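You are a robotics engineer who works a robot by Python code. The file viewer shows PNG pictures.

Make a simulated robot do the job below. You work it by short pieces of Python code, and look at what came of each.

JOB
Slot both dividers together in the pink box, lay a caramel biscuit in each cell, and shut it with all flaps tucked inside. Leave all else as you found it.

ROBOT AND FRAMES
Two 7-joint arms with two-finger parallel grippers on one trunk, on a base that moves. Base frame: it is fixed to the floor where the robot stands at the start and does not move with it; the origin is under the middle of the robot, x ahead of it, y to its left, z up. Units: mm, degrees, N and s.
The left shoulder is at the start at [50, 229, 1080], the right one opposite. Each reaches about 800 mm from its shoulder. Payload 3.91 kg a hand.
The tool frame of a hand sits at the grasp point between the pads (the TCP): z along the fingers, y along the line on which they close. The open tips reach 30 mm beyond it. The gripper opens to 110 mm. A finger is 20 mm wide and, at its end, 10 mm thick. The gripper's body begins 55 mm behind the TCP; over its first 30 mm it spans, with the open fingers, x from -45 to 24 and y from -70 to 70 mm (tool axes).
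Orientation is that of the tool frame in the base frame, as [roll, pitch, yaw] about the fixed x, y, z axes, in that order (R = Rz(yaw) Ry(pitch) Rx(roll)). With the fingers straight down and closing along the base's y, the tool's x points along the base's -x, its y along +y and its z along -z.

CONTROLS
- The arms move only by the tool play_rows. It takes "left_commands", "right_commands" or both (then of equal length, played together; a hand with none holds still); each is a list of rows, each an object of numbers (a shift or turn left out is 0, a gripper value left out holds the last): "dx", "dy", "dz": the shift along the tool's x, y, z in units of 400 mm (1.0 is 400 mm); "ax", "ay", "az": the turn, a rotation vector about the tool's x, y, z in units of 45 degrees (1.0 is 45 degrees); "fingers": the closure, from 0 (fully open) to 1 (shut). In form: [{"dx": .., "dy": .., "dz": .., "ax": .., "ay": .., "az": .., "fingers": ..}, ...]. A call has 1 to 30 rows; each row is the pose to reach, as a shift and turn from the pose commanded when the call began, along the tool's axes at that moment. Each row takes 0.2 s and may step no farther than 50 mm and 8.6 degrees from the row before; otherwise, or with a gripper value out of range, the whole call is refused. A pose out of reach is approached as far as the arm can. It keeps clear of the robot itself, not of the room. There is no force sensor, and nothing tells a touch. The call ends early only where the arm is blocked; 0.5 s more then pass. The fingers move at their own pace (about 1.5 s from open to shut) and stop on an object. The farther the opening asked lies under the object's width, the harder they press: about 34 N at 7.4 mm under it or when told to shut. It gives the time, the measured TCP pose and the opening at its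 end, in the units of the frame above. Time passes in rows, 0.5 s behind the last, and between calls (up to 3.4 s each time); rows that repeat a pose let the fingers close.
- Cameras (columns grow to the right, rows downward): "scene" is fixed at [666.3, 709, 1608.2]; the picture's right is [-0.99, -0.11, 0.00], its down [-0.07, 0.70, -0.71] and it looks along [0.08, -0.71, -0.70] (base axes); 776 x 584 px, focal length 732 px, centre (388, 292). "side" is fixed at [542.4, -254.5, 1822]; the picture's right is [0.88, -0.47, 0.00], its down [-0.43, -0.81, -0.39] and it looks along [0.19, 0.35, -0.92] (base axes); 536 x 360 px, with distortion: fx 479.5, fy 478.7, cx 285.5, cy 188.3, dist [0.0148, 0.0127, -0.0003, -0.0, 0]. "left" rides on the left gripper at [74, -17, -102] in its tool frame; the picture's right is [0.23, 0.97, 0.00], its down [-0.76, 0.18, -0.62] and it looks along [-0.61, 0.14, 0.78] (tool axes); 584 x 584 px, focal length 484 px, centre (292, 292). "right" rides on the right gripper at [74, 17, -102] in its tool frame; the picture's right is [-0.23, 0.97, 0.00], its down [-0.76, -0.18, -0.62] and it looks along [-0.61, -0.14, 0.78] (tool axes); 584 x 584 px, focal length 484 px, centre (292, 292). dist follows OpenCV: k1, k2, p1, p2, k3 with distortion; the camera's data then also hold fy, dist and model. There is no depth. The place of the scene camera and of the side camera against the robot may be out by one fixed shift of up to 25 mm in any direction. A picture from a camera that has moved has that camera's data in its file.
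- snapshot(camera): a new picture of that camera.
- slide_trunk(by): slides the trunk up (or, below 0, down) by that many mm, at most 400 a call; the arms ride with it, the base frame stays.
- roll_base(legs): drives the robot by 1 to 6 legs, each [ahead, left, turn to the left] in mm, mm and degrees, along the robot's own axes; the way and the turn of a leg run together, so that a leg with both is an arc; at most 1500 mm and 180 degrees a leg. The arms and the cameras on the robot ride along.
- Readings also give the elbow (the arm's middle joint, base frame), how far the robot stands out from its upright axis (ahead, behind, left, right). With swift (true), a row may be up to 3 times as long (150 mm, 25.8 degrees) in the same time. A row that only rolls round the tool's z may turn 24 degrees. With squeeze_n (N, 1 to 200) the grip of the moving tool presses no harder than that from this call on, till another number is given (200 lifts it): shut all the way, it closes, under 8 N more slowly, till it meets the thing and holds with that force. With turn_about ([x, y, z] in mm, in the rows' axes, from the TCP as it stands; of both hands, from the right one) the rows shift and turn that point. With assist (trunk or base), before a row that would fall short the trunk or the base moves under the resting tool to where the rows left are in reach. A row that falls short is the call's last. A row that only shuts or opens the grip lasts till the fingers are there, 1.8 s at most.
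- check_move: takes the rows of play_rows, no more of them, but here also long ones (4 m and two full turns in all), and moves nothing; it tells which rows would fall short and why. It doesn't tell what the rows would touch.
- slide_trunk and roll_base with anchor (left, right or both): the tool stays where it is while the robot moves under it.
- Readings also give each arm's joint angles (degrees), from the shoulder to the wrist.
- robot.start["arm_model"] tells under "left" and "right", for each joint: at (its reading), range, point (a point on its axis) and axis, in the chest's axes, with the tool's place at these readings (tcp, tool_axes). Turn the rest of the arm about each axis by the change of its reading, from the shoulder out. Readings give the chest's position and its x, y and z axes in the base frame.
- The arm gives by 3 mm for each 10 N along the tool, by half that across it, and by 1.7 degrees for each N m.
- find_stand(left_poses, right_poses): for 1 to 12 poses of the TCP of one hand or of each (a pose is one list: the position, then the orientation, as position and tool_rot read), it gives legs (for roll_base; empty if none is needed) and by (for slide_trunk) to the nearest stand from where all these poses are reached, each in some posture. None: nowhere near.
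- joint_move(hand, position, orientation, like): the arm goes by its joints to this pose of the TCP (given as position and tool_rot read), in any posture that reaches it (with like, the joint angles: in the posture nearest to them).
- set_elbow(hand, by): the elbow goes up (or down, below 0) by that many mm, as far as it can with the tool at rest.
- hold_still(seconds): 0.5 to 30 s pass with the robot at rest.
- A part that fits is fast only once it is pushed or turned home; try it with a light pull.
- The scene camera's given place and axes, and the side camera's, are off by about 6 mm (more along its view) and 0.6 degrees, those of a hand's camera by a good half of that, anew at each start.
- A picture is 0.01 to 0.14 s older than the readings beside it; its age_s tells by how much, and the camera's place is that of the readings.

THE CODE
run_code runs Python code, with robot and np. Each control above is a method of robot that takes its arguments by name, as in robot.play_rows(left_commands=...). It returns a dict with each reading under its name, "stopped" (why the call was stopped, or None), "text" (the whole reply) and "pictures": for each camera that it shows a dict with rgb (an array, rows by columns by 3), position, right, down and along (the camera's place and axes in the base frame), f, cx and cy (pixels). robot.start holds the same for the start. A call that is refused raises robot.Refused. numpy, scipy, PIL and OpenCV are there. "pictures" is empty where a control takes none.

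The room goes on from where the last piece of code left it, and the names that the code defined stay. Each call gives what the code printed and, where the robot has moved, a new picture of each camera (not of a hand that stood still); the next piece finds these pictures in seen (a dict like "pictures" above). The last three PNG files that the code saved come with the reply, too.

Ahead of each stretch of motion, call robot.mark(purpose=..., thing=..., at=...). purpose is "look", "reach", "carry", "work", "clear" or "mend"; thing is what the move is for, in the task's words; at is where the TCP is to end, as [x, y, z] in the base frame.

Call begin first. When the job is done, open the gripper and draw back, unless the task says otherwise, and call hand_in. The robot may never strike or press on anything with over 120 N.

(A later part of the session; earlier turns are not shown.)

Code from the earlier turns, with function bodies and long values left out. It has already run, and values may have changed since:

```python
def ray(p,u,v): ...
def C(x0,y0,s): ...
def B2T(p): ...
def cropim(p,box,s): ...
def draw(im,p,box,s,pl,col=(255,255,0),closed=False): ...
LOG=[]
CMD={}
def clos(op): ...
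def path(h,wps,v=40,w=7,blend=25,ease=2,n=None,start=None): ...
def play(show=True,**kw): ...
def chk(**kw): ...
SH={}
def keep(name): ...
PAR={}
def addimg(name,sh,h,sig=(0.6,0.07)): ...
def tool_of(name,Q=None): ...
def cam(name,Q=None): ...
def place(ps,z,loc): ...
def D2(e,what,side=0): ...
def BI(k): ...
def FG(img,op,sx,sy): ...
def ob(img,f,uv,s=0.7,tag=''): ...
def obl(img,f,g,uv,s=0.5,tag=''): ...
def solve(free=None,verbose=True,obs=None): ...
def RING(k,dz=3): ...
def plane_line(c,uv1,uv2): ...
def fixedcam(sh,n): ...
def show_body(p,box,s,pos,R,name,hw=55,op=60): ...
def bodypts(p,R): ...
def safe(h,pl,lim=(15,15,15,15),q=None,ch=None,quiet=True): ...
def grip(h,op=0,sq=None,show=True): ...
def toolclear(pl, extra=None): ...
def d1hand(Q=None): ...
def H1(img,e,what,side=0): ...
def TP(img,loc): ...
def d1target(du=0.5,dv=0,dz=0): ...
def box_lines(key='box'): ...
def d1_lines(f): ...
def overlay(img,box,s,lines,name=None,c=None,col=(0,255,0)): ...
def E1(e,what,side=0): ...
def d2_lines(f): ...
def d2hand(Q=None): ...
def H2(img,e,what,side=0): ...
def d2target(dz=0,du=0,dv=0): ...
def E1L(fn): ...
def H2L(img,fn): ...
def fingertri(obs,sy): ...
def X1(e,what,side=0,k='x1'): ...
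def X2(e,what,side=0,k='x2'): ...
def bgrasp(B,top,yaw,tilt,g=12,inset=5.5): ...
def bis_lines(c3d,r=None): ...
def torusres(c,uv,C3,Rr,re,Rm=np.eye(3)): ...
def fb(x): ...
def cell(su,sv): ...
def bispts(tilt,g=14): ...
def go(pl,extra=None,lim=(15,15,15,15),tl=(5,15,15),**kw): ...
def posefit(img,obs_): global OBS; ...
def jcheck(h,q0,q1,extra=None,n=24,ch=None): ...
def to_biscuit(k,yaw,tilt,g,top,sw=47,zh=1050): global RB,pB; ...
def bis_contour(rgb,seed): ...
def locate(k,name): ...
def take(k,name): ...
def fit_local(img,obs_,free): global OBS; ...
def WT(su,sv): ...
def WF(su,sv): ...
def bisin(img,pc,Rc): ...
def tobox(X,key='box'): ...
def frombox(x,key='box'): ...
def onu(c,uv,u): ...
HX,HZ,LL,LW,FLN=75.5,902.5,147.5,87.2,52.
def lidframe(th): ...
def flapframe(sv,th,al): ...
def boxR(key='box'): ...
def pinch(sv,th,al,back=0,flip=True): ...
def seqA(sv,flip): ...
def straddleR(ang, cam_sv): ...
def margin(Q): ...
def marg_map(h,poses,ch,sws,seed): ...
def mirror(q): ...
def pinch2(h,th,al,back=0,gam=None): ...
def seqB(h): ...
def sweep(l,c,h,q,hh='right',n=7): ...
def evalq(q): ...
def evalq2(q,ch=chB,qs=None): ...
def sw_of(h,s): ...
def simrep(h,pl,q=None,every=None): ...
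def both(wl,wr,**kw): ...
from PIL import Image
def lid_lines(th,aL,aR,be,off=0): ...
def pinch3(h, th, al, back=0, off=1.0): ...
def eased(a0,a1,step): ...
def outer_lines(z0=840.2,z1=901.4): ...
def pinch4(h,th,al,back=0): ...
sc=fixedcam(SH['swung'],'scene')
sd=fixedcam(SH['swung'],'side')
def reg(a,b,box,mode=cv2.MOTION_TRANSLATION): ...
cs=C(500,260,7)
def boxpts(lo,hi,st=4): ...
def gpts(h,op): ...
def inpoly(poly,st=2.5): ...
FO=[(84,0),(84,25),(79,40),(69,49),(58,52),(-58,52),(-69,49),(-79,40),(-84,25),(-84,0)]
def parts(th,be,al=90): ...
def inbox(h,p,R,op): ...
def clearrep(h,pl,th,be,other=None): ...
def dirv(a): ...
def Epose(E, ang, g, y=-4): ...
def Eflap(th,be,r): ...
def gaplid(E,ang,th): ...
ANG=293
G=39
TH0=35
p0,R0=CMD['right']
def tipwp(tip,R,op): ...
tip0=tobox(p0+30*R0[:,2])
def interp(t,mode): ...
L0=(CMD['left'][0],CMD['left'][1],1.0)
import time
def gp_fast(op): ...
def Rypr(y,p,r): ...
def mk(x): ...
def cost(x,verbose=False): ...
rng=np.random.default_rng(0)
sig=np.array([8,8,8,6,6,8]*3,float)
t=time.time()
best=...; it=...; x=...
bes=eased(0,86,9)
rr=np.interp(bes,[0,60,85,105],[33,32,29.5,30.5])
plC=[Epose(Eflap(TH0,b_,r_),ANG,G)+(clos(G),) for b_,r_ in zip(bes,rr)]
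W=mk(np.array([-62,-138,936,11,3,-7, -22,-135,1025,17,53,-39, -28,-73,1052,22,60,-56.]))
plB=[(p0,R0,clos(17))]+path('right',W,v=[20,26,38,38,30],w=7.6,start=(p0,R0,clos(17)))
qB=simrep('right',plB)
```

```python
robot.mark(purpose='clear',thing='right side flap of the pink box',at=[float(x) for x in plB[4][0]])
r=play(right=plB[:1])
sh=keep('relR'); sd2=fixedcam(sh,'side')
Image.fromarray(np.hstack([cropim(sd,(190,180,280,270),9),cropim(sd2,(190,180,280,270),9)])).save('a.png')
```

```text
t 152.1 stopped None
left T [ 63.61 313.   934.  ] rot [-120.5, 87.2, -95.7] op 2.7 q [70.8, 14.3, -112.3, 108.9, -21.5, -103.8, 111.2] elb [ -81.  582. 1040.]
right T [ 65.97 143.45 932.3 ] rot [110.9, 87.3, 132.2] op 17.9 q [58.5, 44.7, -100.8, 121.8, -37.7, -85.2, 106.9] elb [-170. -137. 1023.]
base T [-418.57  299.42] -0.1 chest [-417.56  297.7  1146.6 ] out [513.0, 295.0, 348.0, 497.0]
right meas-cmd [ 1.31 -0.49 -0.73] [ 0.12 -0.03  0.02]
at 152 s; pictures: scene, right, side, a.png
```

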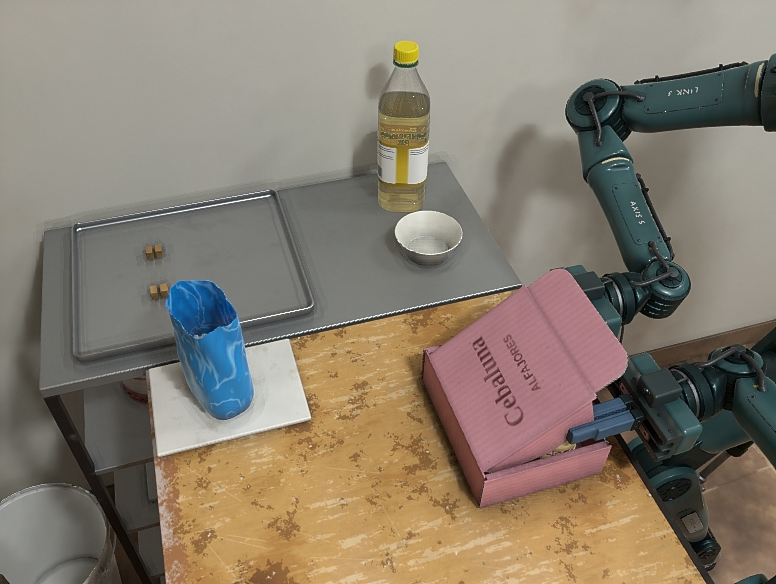

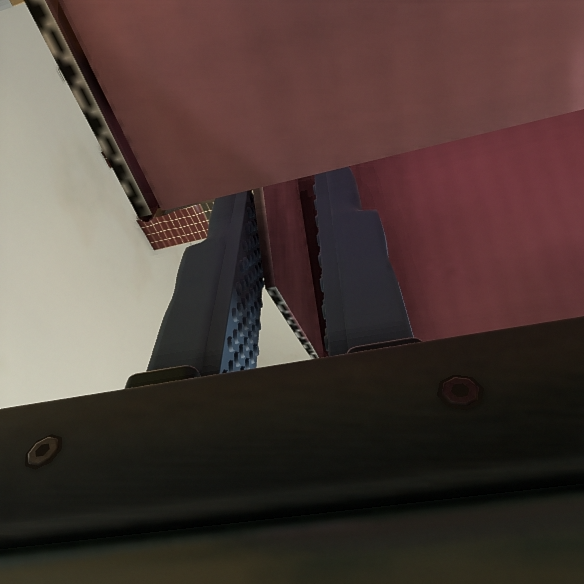

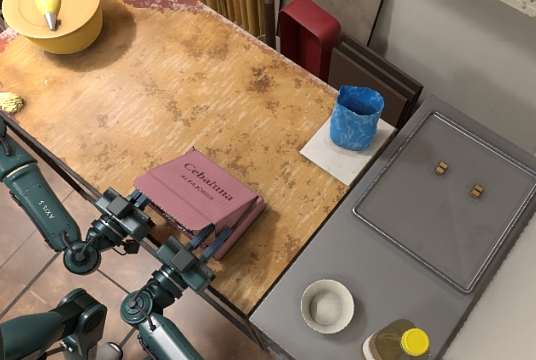

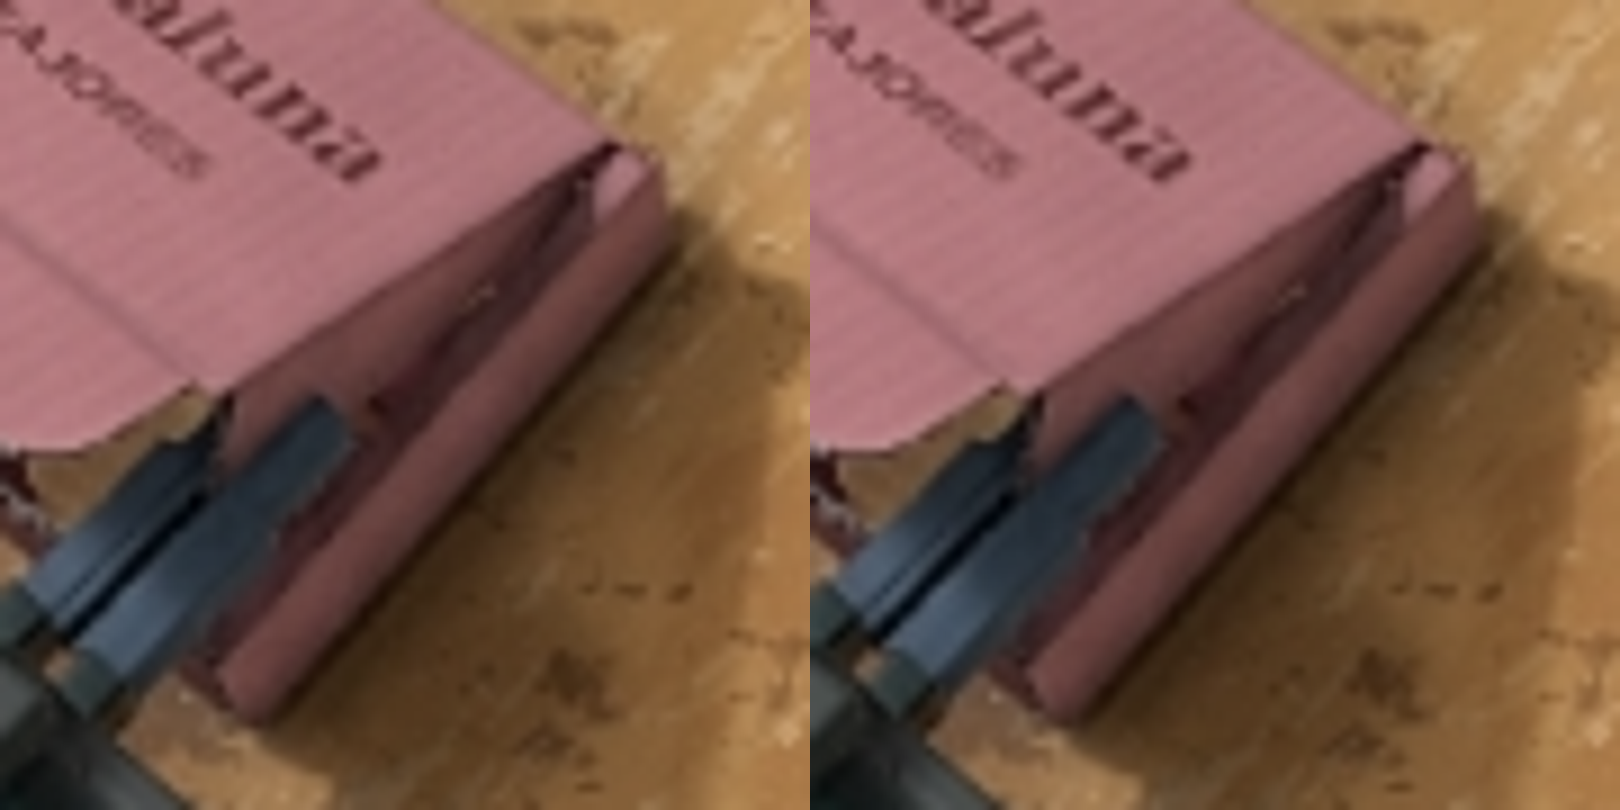

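```python
sh=keep('relR'); sd2=fixedcam(sh,'side')
Image.fromarray(np.hstack([cropim(sd,(190,180,280,270),9),cropim(sd2,(190,180,280,270),9)])).save('a.png')
addimg('relR',sh,'right'); c=cam('relR')
t_,R_=tool_of('relR')
fl=[np.array([t_+R_@np.array([x,y,z]) for x,z in((10,-55),(10,30),(-10,30),(-10,-55))]) for y in(-8.95,8.95)]
B=(200,150,380,380)
im=overlay('relR',B,5,fl); 
for al,col in((93,(255,0,0)),(87,(255,255,0)),(80,(0,255,255))):
    draw(im,c,B,5,lid_lines(35,al,al,0)[2],col)
raw=cropim(c,B,5); raw=(255*(raw/255.)**0.6).astype(np.uint8)
Image.fromarray(np.hstack([im,raw])).save('b.png')
```

```text
at 152 s; pictures: a.png, b.png
```

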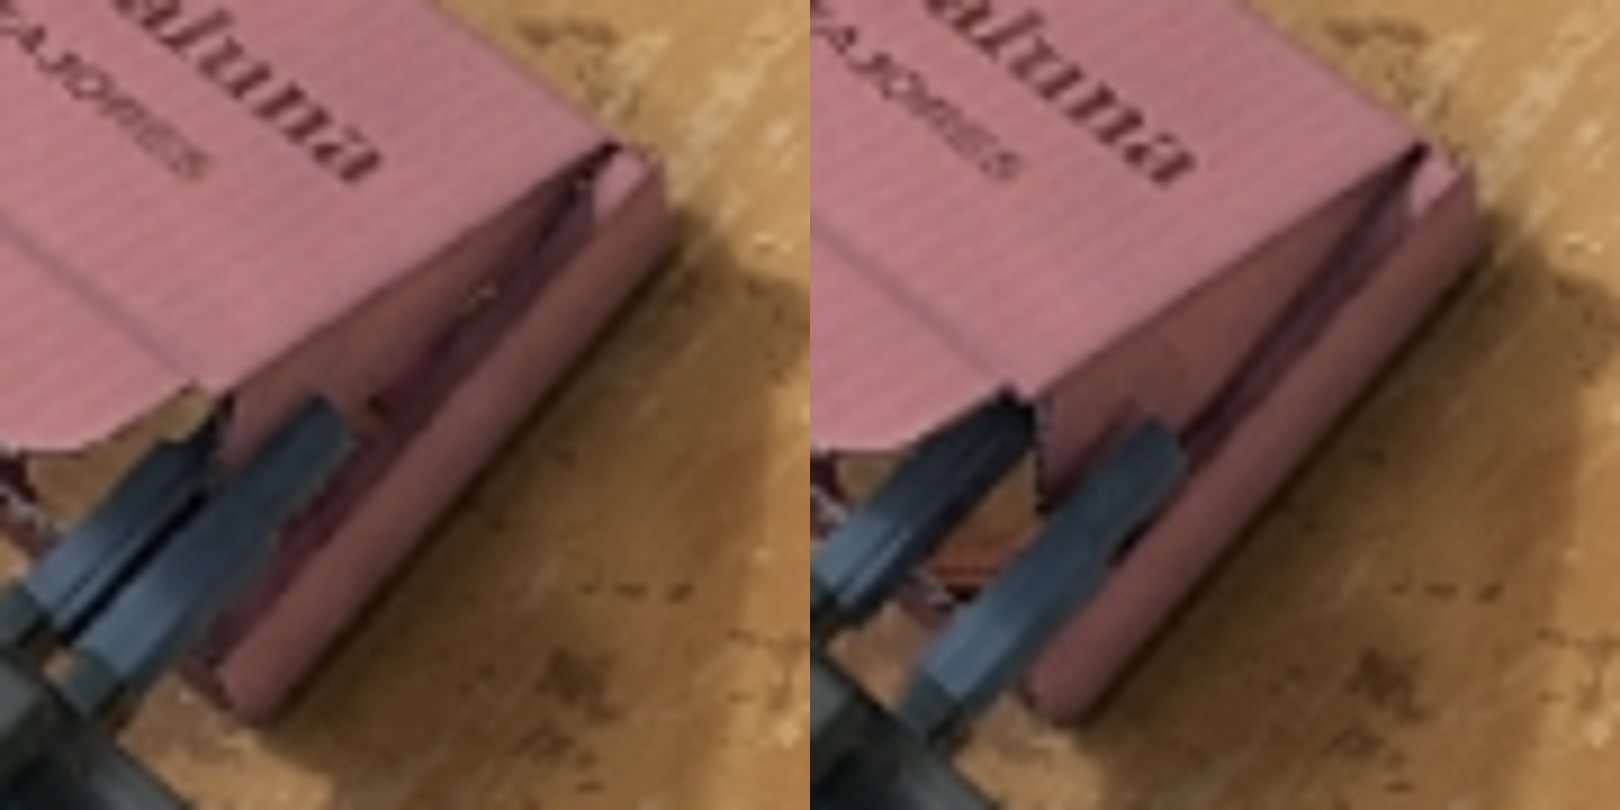

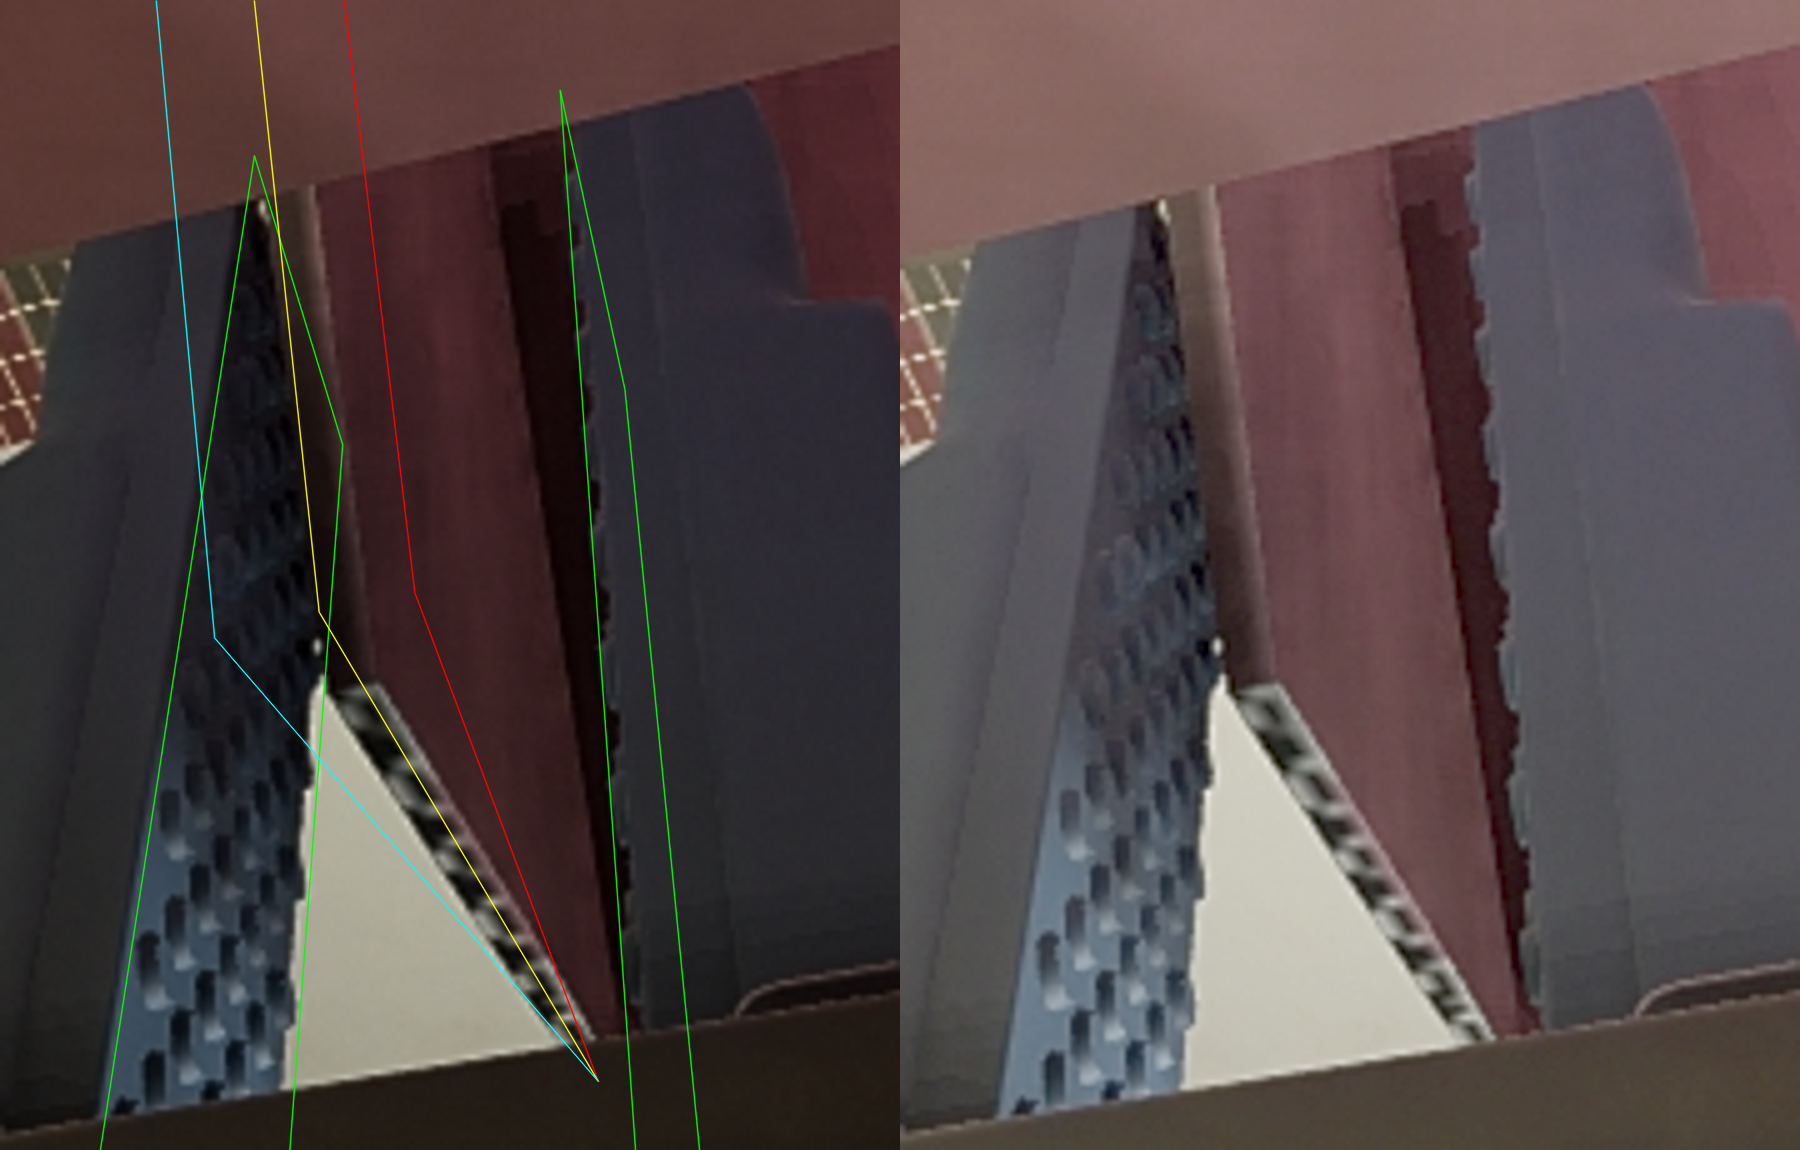

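```python
robot.mark(purpose='reach',thing='front flap of the pink box',at=[float(x) for x in plB[-1][0]])
r=play(right=plB[1:])
```

```text
t 156.8 stopped None
left T [ 63.52 313.03 934.  ] rot [-120.0, 87.3, -95.2] op 2.7 q [70.7, 14.3, -112.4, 108.7, -21.7, -103.8, 111.3] elb [ -81.  582. 1040.]
right T [  47.94  223.19 1063.2 ] rot [-157.1, 0.1, -66.5] op 38.8 q [119.7, 27.9, -106.9, 109.5, 91.1, -74.7, -10.2] elb [-119.  -60. 1284.]
base T [-418.57  299.42] -0.1 chest [-417.51  298.33 1147.2 ] out [511.0, 295.0, 348.0, 420.0]
right meas-cmd [ 1.14  0.44 -1.29] [ 0.05  0.13 -0.12]
at 157 s; pictures: scene, right, side
```

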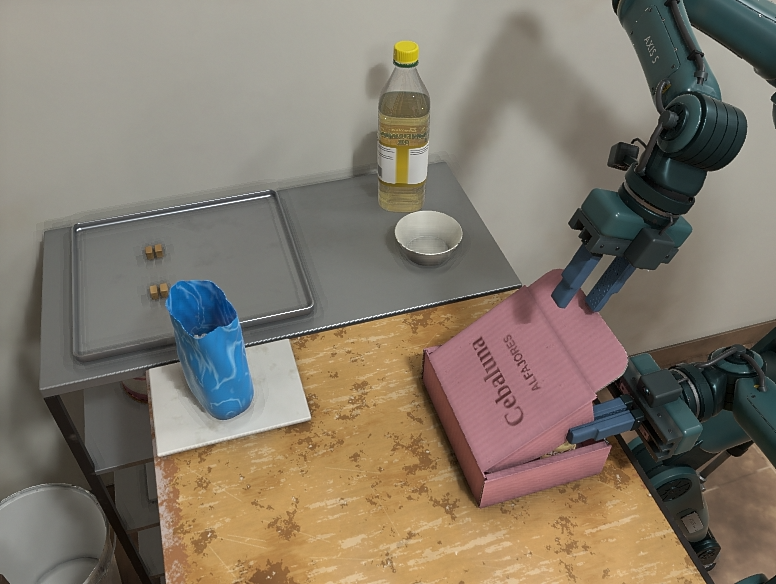

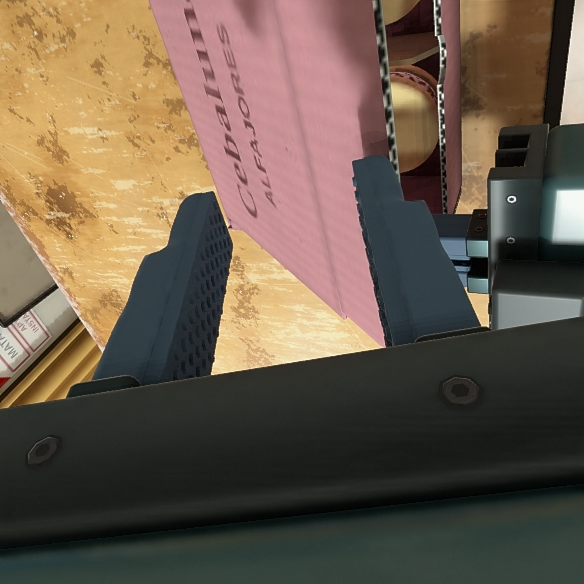

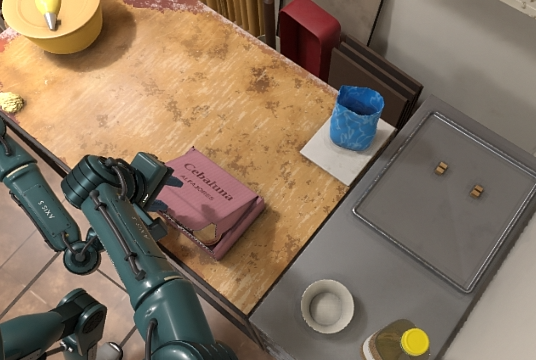

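```python
sh=keep('overF'); addimg('overF',sh,'right')
def lid_lines2(th,aL,aR,be,off=1.5):
    o,es,en=lidframe(th); o=o-off*en; L=[]
    L.append([o+[0,LW,0],o+[0,LW,0]+LL*es,o+[0,-LW,0]+LL*es,o+[0,-LW,0],o+[0,LW,0]])
    ph=180-th+be; c=lidframe(th)[0]+LL*es+off*dirv(ph-90)
    L.append([c+[0,y,0]+d*dirv(ph) for y,d in FO])
    return [np.array([frombox(p) for p in l]) for l in L]
def dens(L,n=12): return [np.vstack([np.linspace(l[i],l[i+1],n) for i in range(len(l)-1)]) for l in L]
fw=[np.array([frombox([x,y,z]) for y in(-60,90)]) for x,z in((-74,900),(-77,900),(-77,840.2))]
B=(150,0,520,360)
def clipl(L,c): 
    out=[]
    for l in dens(L):
        m=((l-c['position'])@c['along'])>25
        idx=np.where(m)[0]
        for seg in np.split(idx,np.where(np.diff(idx)>1)[0]+1):
            if len(seg)>1: out.append(l[seg])
    return out
c=cam('overF')
Image.fromarray(overlay('overF',B,3.5,clipl(lid_lines2(35,87,87,0)+fw,c))).save('a.png')
c=fixedcam(sh,'side'); B=(130,135,280,285)
Image.fromarray(np.hstack([overlay(None,B,5,outer_lines()+lid_lines(35,93,87,0),c=c),cropim(c,B,5)])).save('b.png')
```

```text
at 157 s; pictures: a.png, b.png
```

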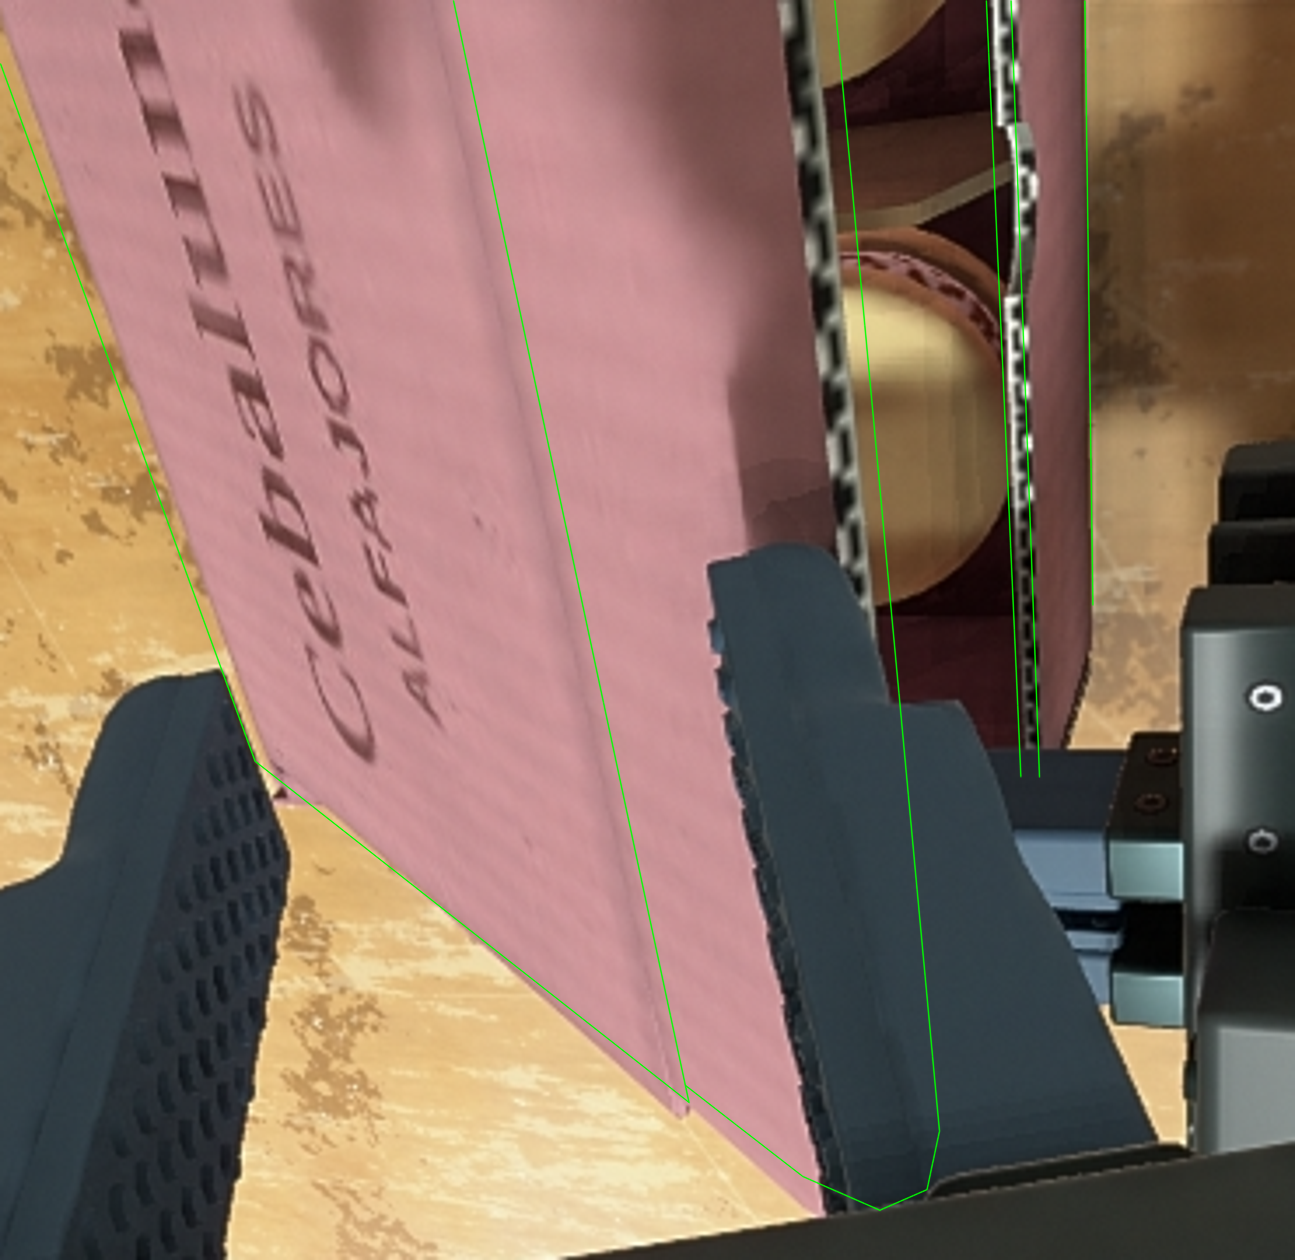

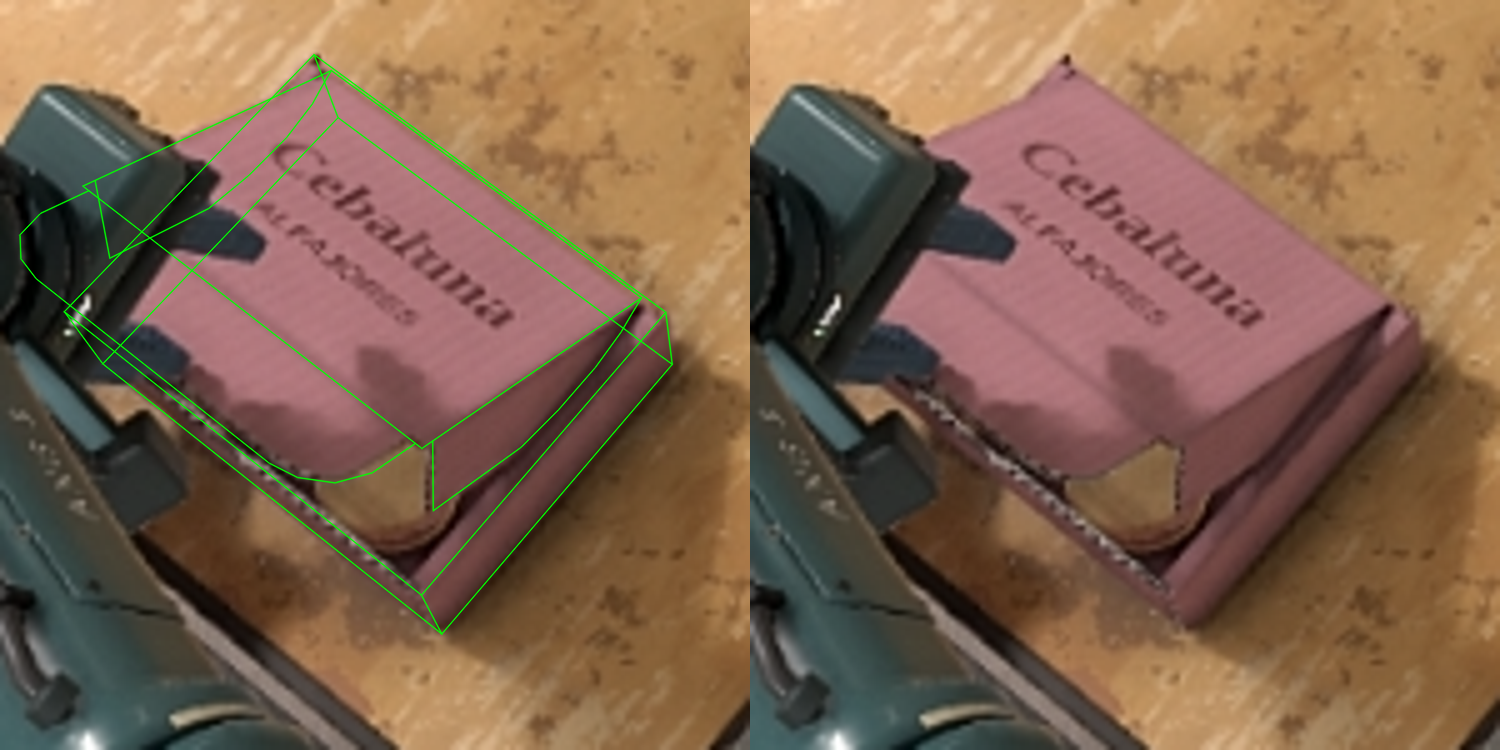

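```python
hc=cam('overF'); sc2=fixedcam(SH['overF'],'scene')
def ray2(c,uv):
    o,d=ray(c,*uv); o=tobox(o); d=boxR().T@d; return o[[0,2]],d[[0,2]]/np.linalg.norm(d[[0,2]])
def tri2(obs):
    A=np.zeros((2,2));b=np.zeros(2);rs=[]
    for c,uv,w in obs:
        o,d=ray2(c,uv); M=w*(np.eye(2)-np.outer(d,d)); A+=M;b+=M@o;rs.append((o,d))
    X=np.linalg.solve(A,b); return X.round(1),np.round([(X-o)[0]*d[1]-(X-o)[1]*d[0] for o,d in rs],1)
def atz(c,uv,z): o,d=ray2(c,uv); return round((o+d*(z-o[1])/d[1])[0],1)
ch=C(150,0,3.5)
Image.fromarray(cropim(sc2,(500,260,640,420),7)).save('c.png')
print('crease',tri2([(hc,ch(*p),1) for p in((441,10),(545,500),(612,800),(670,1070))]+[(sc,cs(*p),1) for p in((230,258),(650,915))]))
print('tip',tri2([(hc,ch(*p),1) for p in((781,10),(810,300),(832,520))]+[(sc,cs(*p),1) for p in((515,122),(870,620))]))
print('wall inner',[atz(hc,ch(*p),900) for p in((992,10),(1008,310),(1022,700))],'outer',[atz(hc,ch(*p),900) for p in((1017,10),(1030,430),(1038,700))],'bottom',[atz(hc,ch(*p),840.2) for p in((1085,10),(1090,400))])
print('rear edge',[atz(hc,ch(*p),904) for p in((15,60),(130,385),(215,620))])
print('model crease outer',Eflap(35,0,0),'tip',Eflap(35,0,52), 'cam',tobox(hc['position']))
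```

```text
crease (array([-44.1, 990.7]), array([-0.2,  0.1, -0. ,  0.1, -0.2,  0.2]))
tip (array([ -84.5, 1022.8]), array([-0.2,  0. ,  0.2, -0.1,  0.1]))
wall inner [np.float64(-74.7), np.float64(-75.1), np.float64(-74.8)] outer [np.float64(-77.7), np.float64(-77.5), np.float64(-77.3)] bottom [np.float64(-77.1), np.float64(-77.1)]
rear edge [np.float64(73.1), np.float64(73.5), np.float64(73.4)]
model crease outer [-44.46   0.   988.33] tip [ -87.06    0.   1018.16] cam [-122.36  -70.19 1147.84]
at 157 s; pictures: c.png
```

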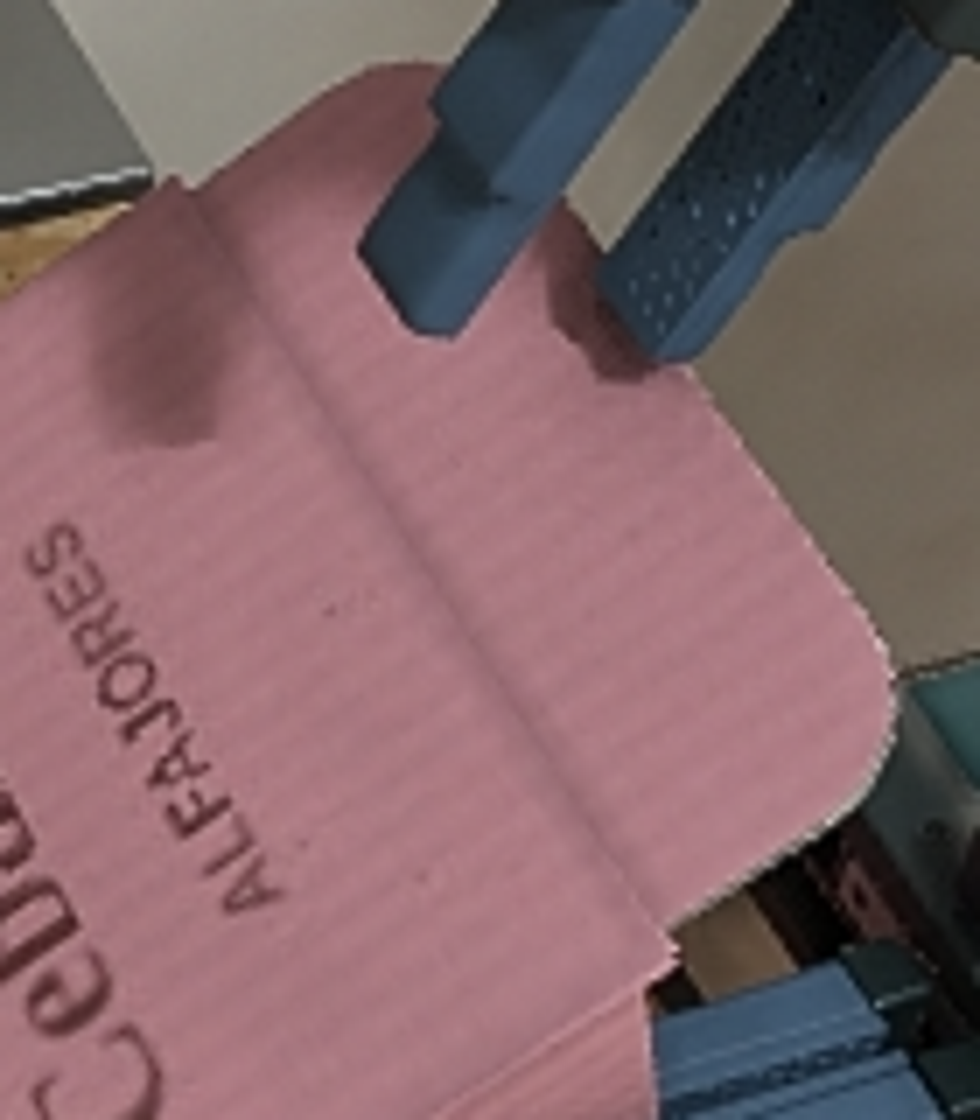

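```python
c0=B2T(frombox([-0.8,0,0])); PAR['box']=np.array([c0[0],c0[1],PAR['box'][2]]); TH0=36.1
DR=boxR()@np.array([1.0,0,-0.6])   # true minus commanded, right hand
def Epose2(E,ang,g): p,R=Epose(E,ang,g); return p-DR,R
pc,Rc=CMD['right']; Ec=tobox(pc+DR+30*Rc[:,2])-dirv(ANG+90)*G/2; o,es,en=lidframe(TH0); Cr=o+LL*es; v_=Ec-Cr
print(Ec,np.hypot(v_[0],v_[2]),np.degrees(np.arctan2(v_[2],v_[0]))-(180-TH0))
bes=eased(-14,85,11); rr=np.interp(bes,[-14,-6,6,31,60,85,105],[49,42,37,33,31.5,29.5,30.5])
plC=[Epose2(Eflap(TH0,b_,r_),ANG,G)+(clos(G),) for b_,r_ in zip(bes,rr)]
clearrep('right',plC,TH0,np.maximum(bes,0),L0); qC=simrep('right',plC)
robot.mark(purpose='work',thing='front flap of the pink box',at=[float(x) for x in plC[-1][0]])
r=play(right=plC)
```

```text
[ -73.7    -4.   1028.66] 49.415259522171816 -16.49352417890944
0 [ -57.   -4. 1032.] op  39 lid  45.3 sL  95.6 sR  89.0 front  -0.1 wall 120.4 other  68.3 table  180
1 [ -58.   -4. 1024.] op  39 lid  40.1 sL  91.8 sR  84.9 front  -1.1 wall 112.6 other  61.4 table  172
2 [ -58.   -4. 1016.] op  39 lid  32.7 sL  88.1 sR  81.0 front  -1.0 wall 104.7 other  54.5 table  164
3 [ -60.   -4. 1009.] op  39 lid  25.9 sL  85.5 sR  78.1 front  -0.9 wall  98.1 other  48.7 table  158
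4 [ -60.   -4. 1003.] op  39 lid  19.4 sL  83.4 sR  75.8 front  -1.1 wall  91.6 other  44.0 table  151
5 [-59.  -4. 996.] op  39 lid  13.3 sL  81.8 sR  74.0 front  -0.5 wall  85.4 other  40.1 table  145
6 [-58.  -4. 991.] op  39 lid   8.0 sL  80.7 sR  72.8 front  -0.0 wall  79.4 other  37.4 table  139
7 [-55.  -4. 985.] op  39 lid   4.8 sL  80.0 sR  72.1 front   1.1 wall  73.8 other  36.4 table  134
8 [-52.  -4. 980.] op  39 lid   3.3 sL  79.8 sR  71.8 front   1.1 wall  69.0 other  37.2 table  129
9 [-49.  -4. 978.] op  39 lid   2.7 sL  79.8 sR  71.8 front   1.4 wall  66.0 other  38.4 table  126
10 [-47.  -4. 976.] op  39 lid   2.6 sL  79.8 sR  71.8 front   1.4 wall  64.9 other  39.2 table  125
right err 0.0 margin [ 51.  50.  36.  32.  73.  41. 162.] q end [ 114.   27. -111.  110.   83.  -70.   -7.] sw 23 elb [-105.  -55. 1256.] clear [225. 174. 417. 207.]
t 159.2 stopped None
left T [ 63.79 314.98 934.1 ] rot [-122.1, 87.8, -96.6] op 2.8 q [70.7, 14.3, -112.4, 108.3, -21.6, -104.0, 111.1] elb [ -81.  582. 1040.]
right T [  52.63  222.2  1006.2 ] rot [-157.3, 0.1, -66.5] op 39.7 q [113.4, 27.2, -110.4, 110.2, 83.5, -70.6, -6.9] elb [-103.  -60. 1256.]
base T [-418.57  299.42] -0.1 chest [-417.83  298.35 1147.2 ] out [513.0, 295.0, 347.0, 419.0]
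right meas-cmd [-3.68 -0.7   2.2 ] [-0.03  0.31 -0.12]
at 159 s; pictures: scene, right, side
```

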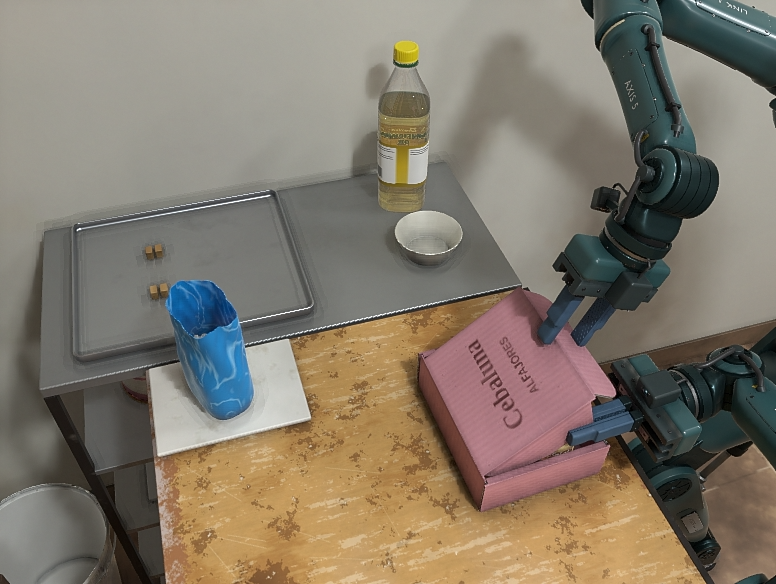

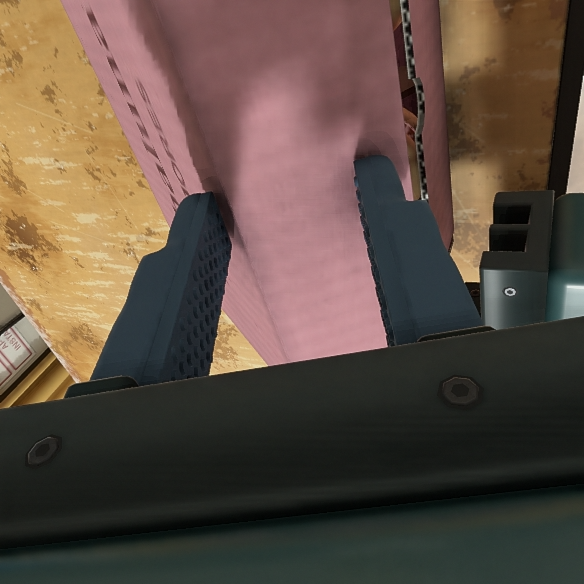

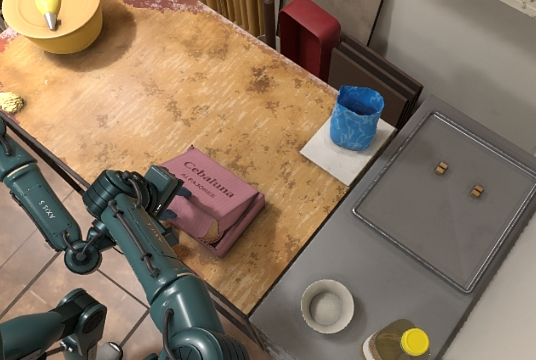

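```python
sh=keep('fold1'); addimg('fold1',sh,'right')
c=fixedcam(sh,'scene'); B=(410,270,660,520)
Image.fromarray(np.hstack([overlay(None,B,3.6,outer_lines()+lid_lines(36,93,87,85),c=c),cropim(c,B,3.6)])).save('a.png')
c=fixedcam(sh,'side'); B=(130,135,280,285)
Image.fromarray(np.hstack([overlay(None,B,6,outer_lines()+lid_lines(36,93,87,85),c=c),cropim(c,B,6)])).save('b.png')
c=cam('fold1'); B=(40,0,540,400)
r2=robot.snapshot(camera='left'); pl_=r2['pictures']['left']
Image.fromarray(np.hstack([overlay('fold1',B,2,clipl(lid_lines2(36,87,87,85)+fw,c)),cropim(pl_,(0,0,584,400),2)])).save('c.png')
```

```text
at 159 s; pictures: a.png, b.png
```

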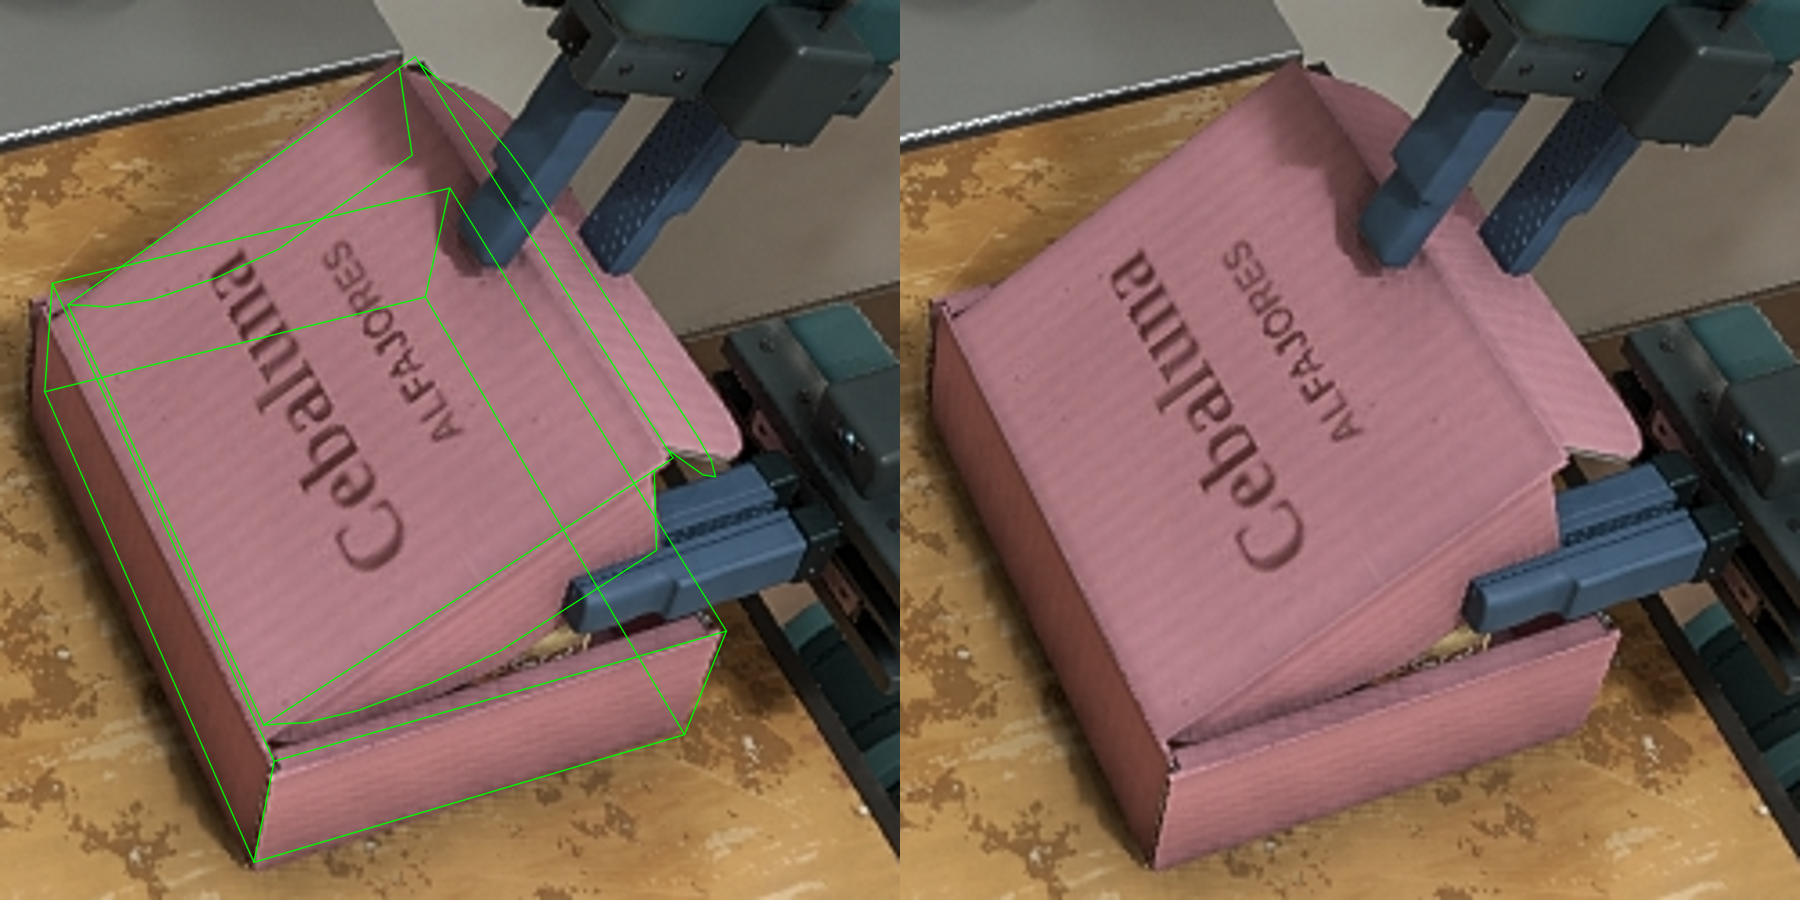

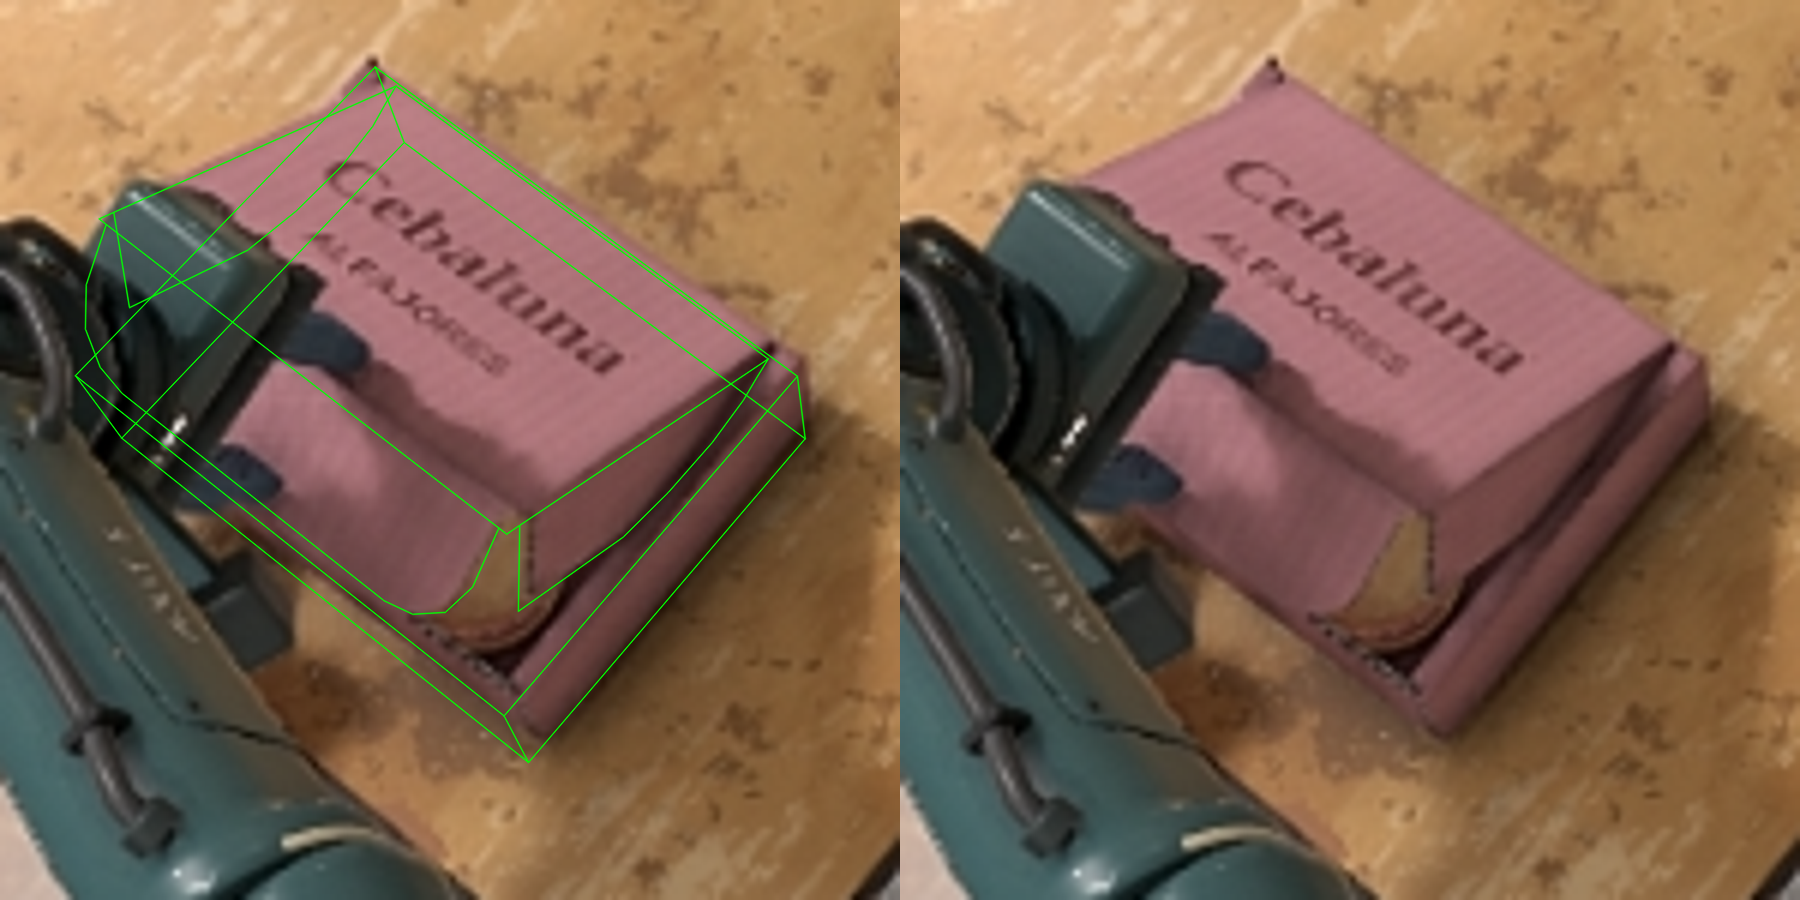

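```python
print(r2['text'][:1500])
r3=robot.snapshot(camera='right'); print(r3.keys())
c=cam('fold1'); B=(40,0,540,400)
Image.fromarray(overlay('fold1',B,3,clipl(lid_lines2(36,87,87,85)+fw,c))).save('d.png')
im=cropim(pl_,(0,0,584,400),2.5); Image.fromarray((255*(im/255.)**0.7).astype(np.uint8)).save('e.png')
Image.fromarray(cropim(r3['pictures']['right'],B,3)).save('f.png')
for L_ in LOG[-6:]: print(L_['time_s'],[ (B2T(L_[h+'_position']).round(1),L_[h+'_tool_rot']) for h in('left','right')])
```

```text
taken
dict_keys(['stopped', 'text', 'taken', 'pictures'])
144.4 [(array([ 188.1,  363.9, 1020.8]), [179.9, 35.1, 113.1]), (array([ 191.3,   94.1, 1020.6]), [179.9, 35.1, -67.2])]
148.3 [(array([ 139.6,  312.9, 1022.4]), [179.9, 34.8, -154.4]), (array([ 141.7,  143.6, 1022.1]), [180.0, 35.0, -160.3])]
151.6 [(array([ 63.6, 313.4, 933.7]), [-118.0, 87.3, -93.0]), (array([ 65.9, 144.8, 933.1]), [110.5, 87.2, 131.9])]
152.1 [(array([ 63.6, 313. , 934. ]), [-120.5, 87.2, -95.7]), (array([ 66. , 143.5, 932.3]), [110.9, 87.3, 132.2])]
156.8 [(array([ 63.5, 313. , 934. ]), [-120.0, 87.3, -95.2]), (array([  47.9,  223.2, 1063.2]), [-157.1, 0.1, -66.5])]
159.2 [(array([ 63.8, 315. , 934.1]), [-122.1, 87.8, -96.6]), (array([  52.6,  222.2, 1006.2]), [-157.3, 0.1, -66.5])]
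at 159 s; pictures: d.png, e.png, f.png
```

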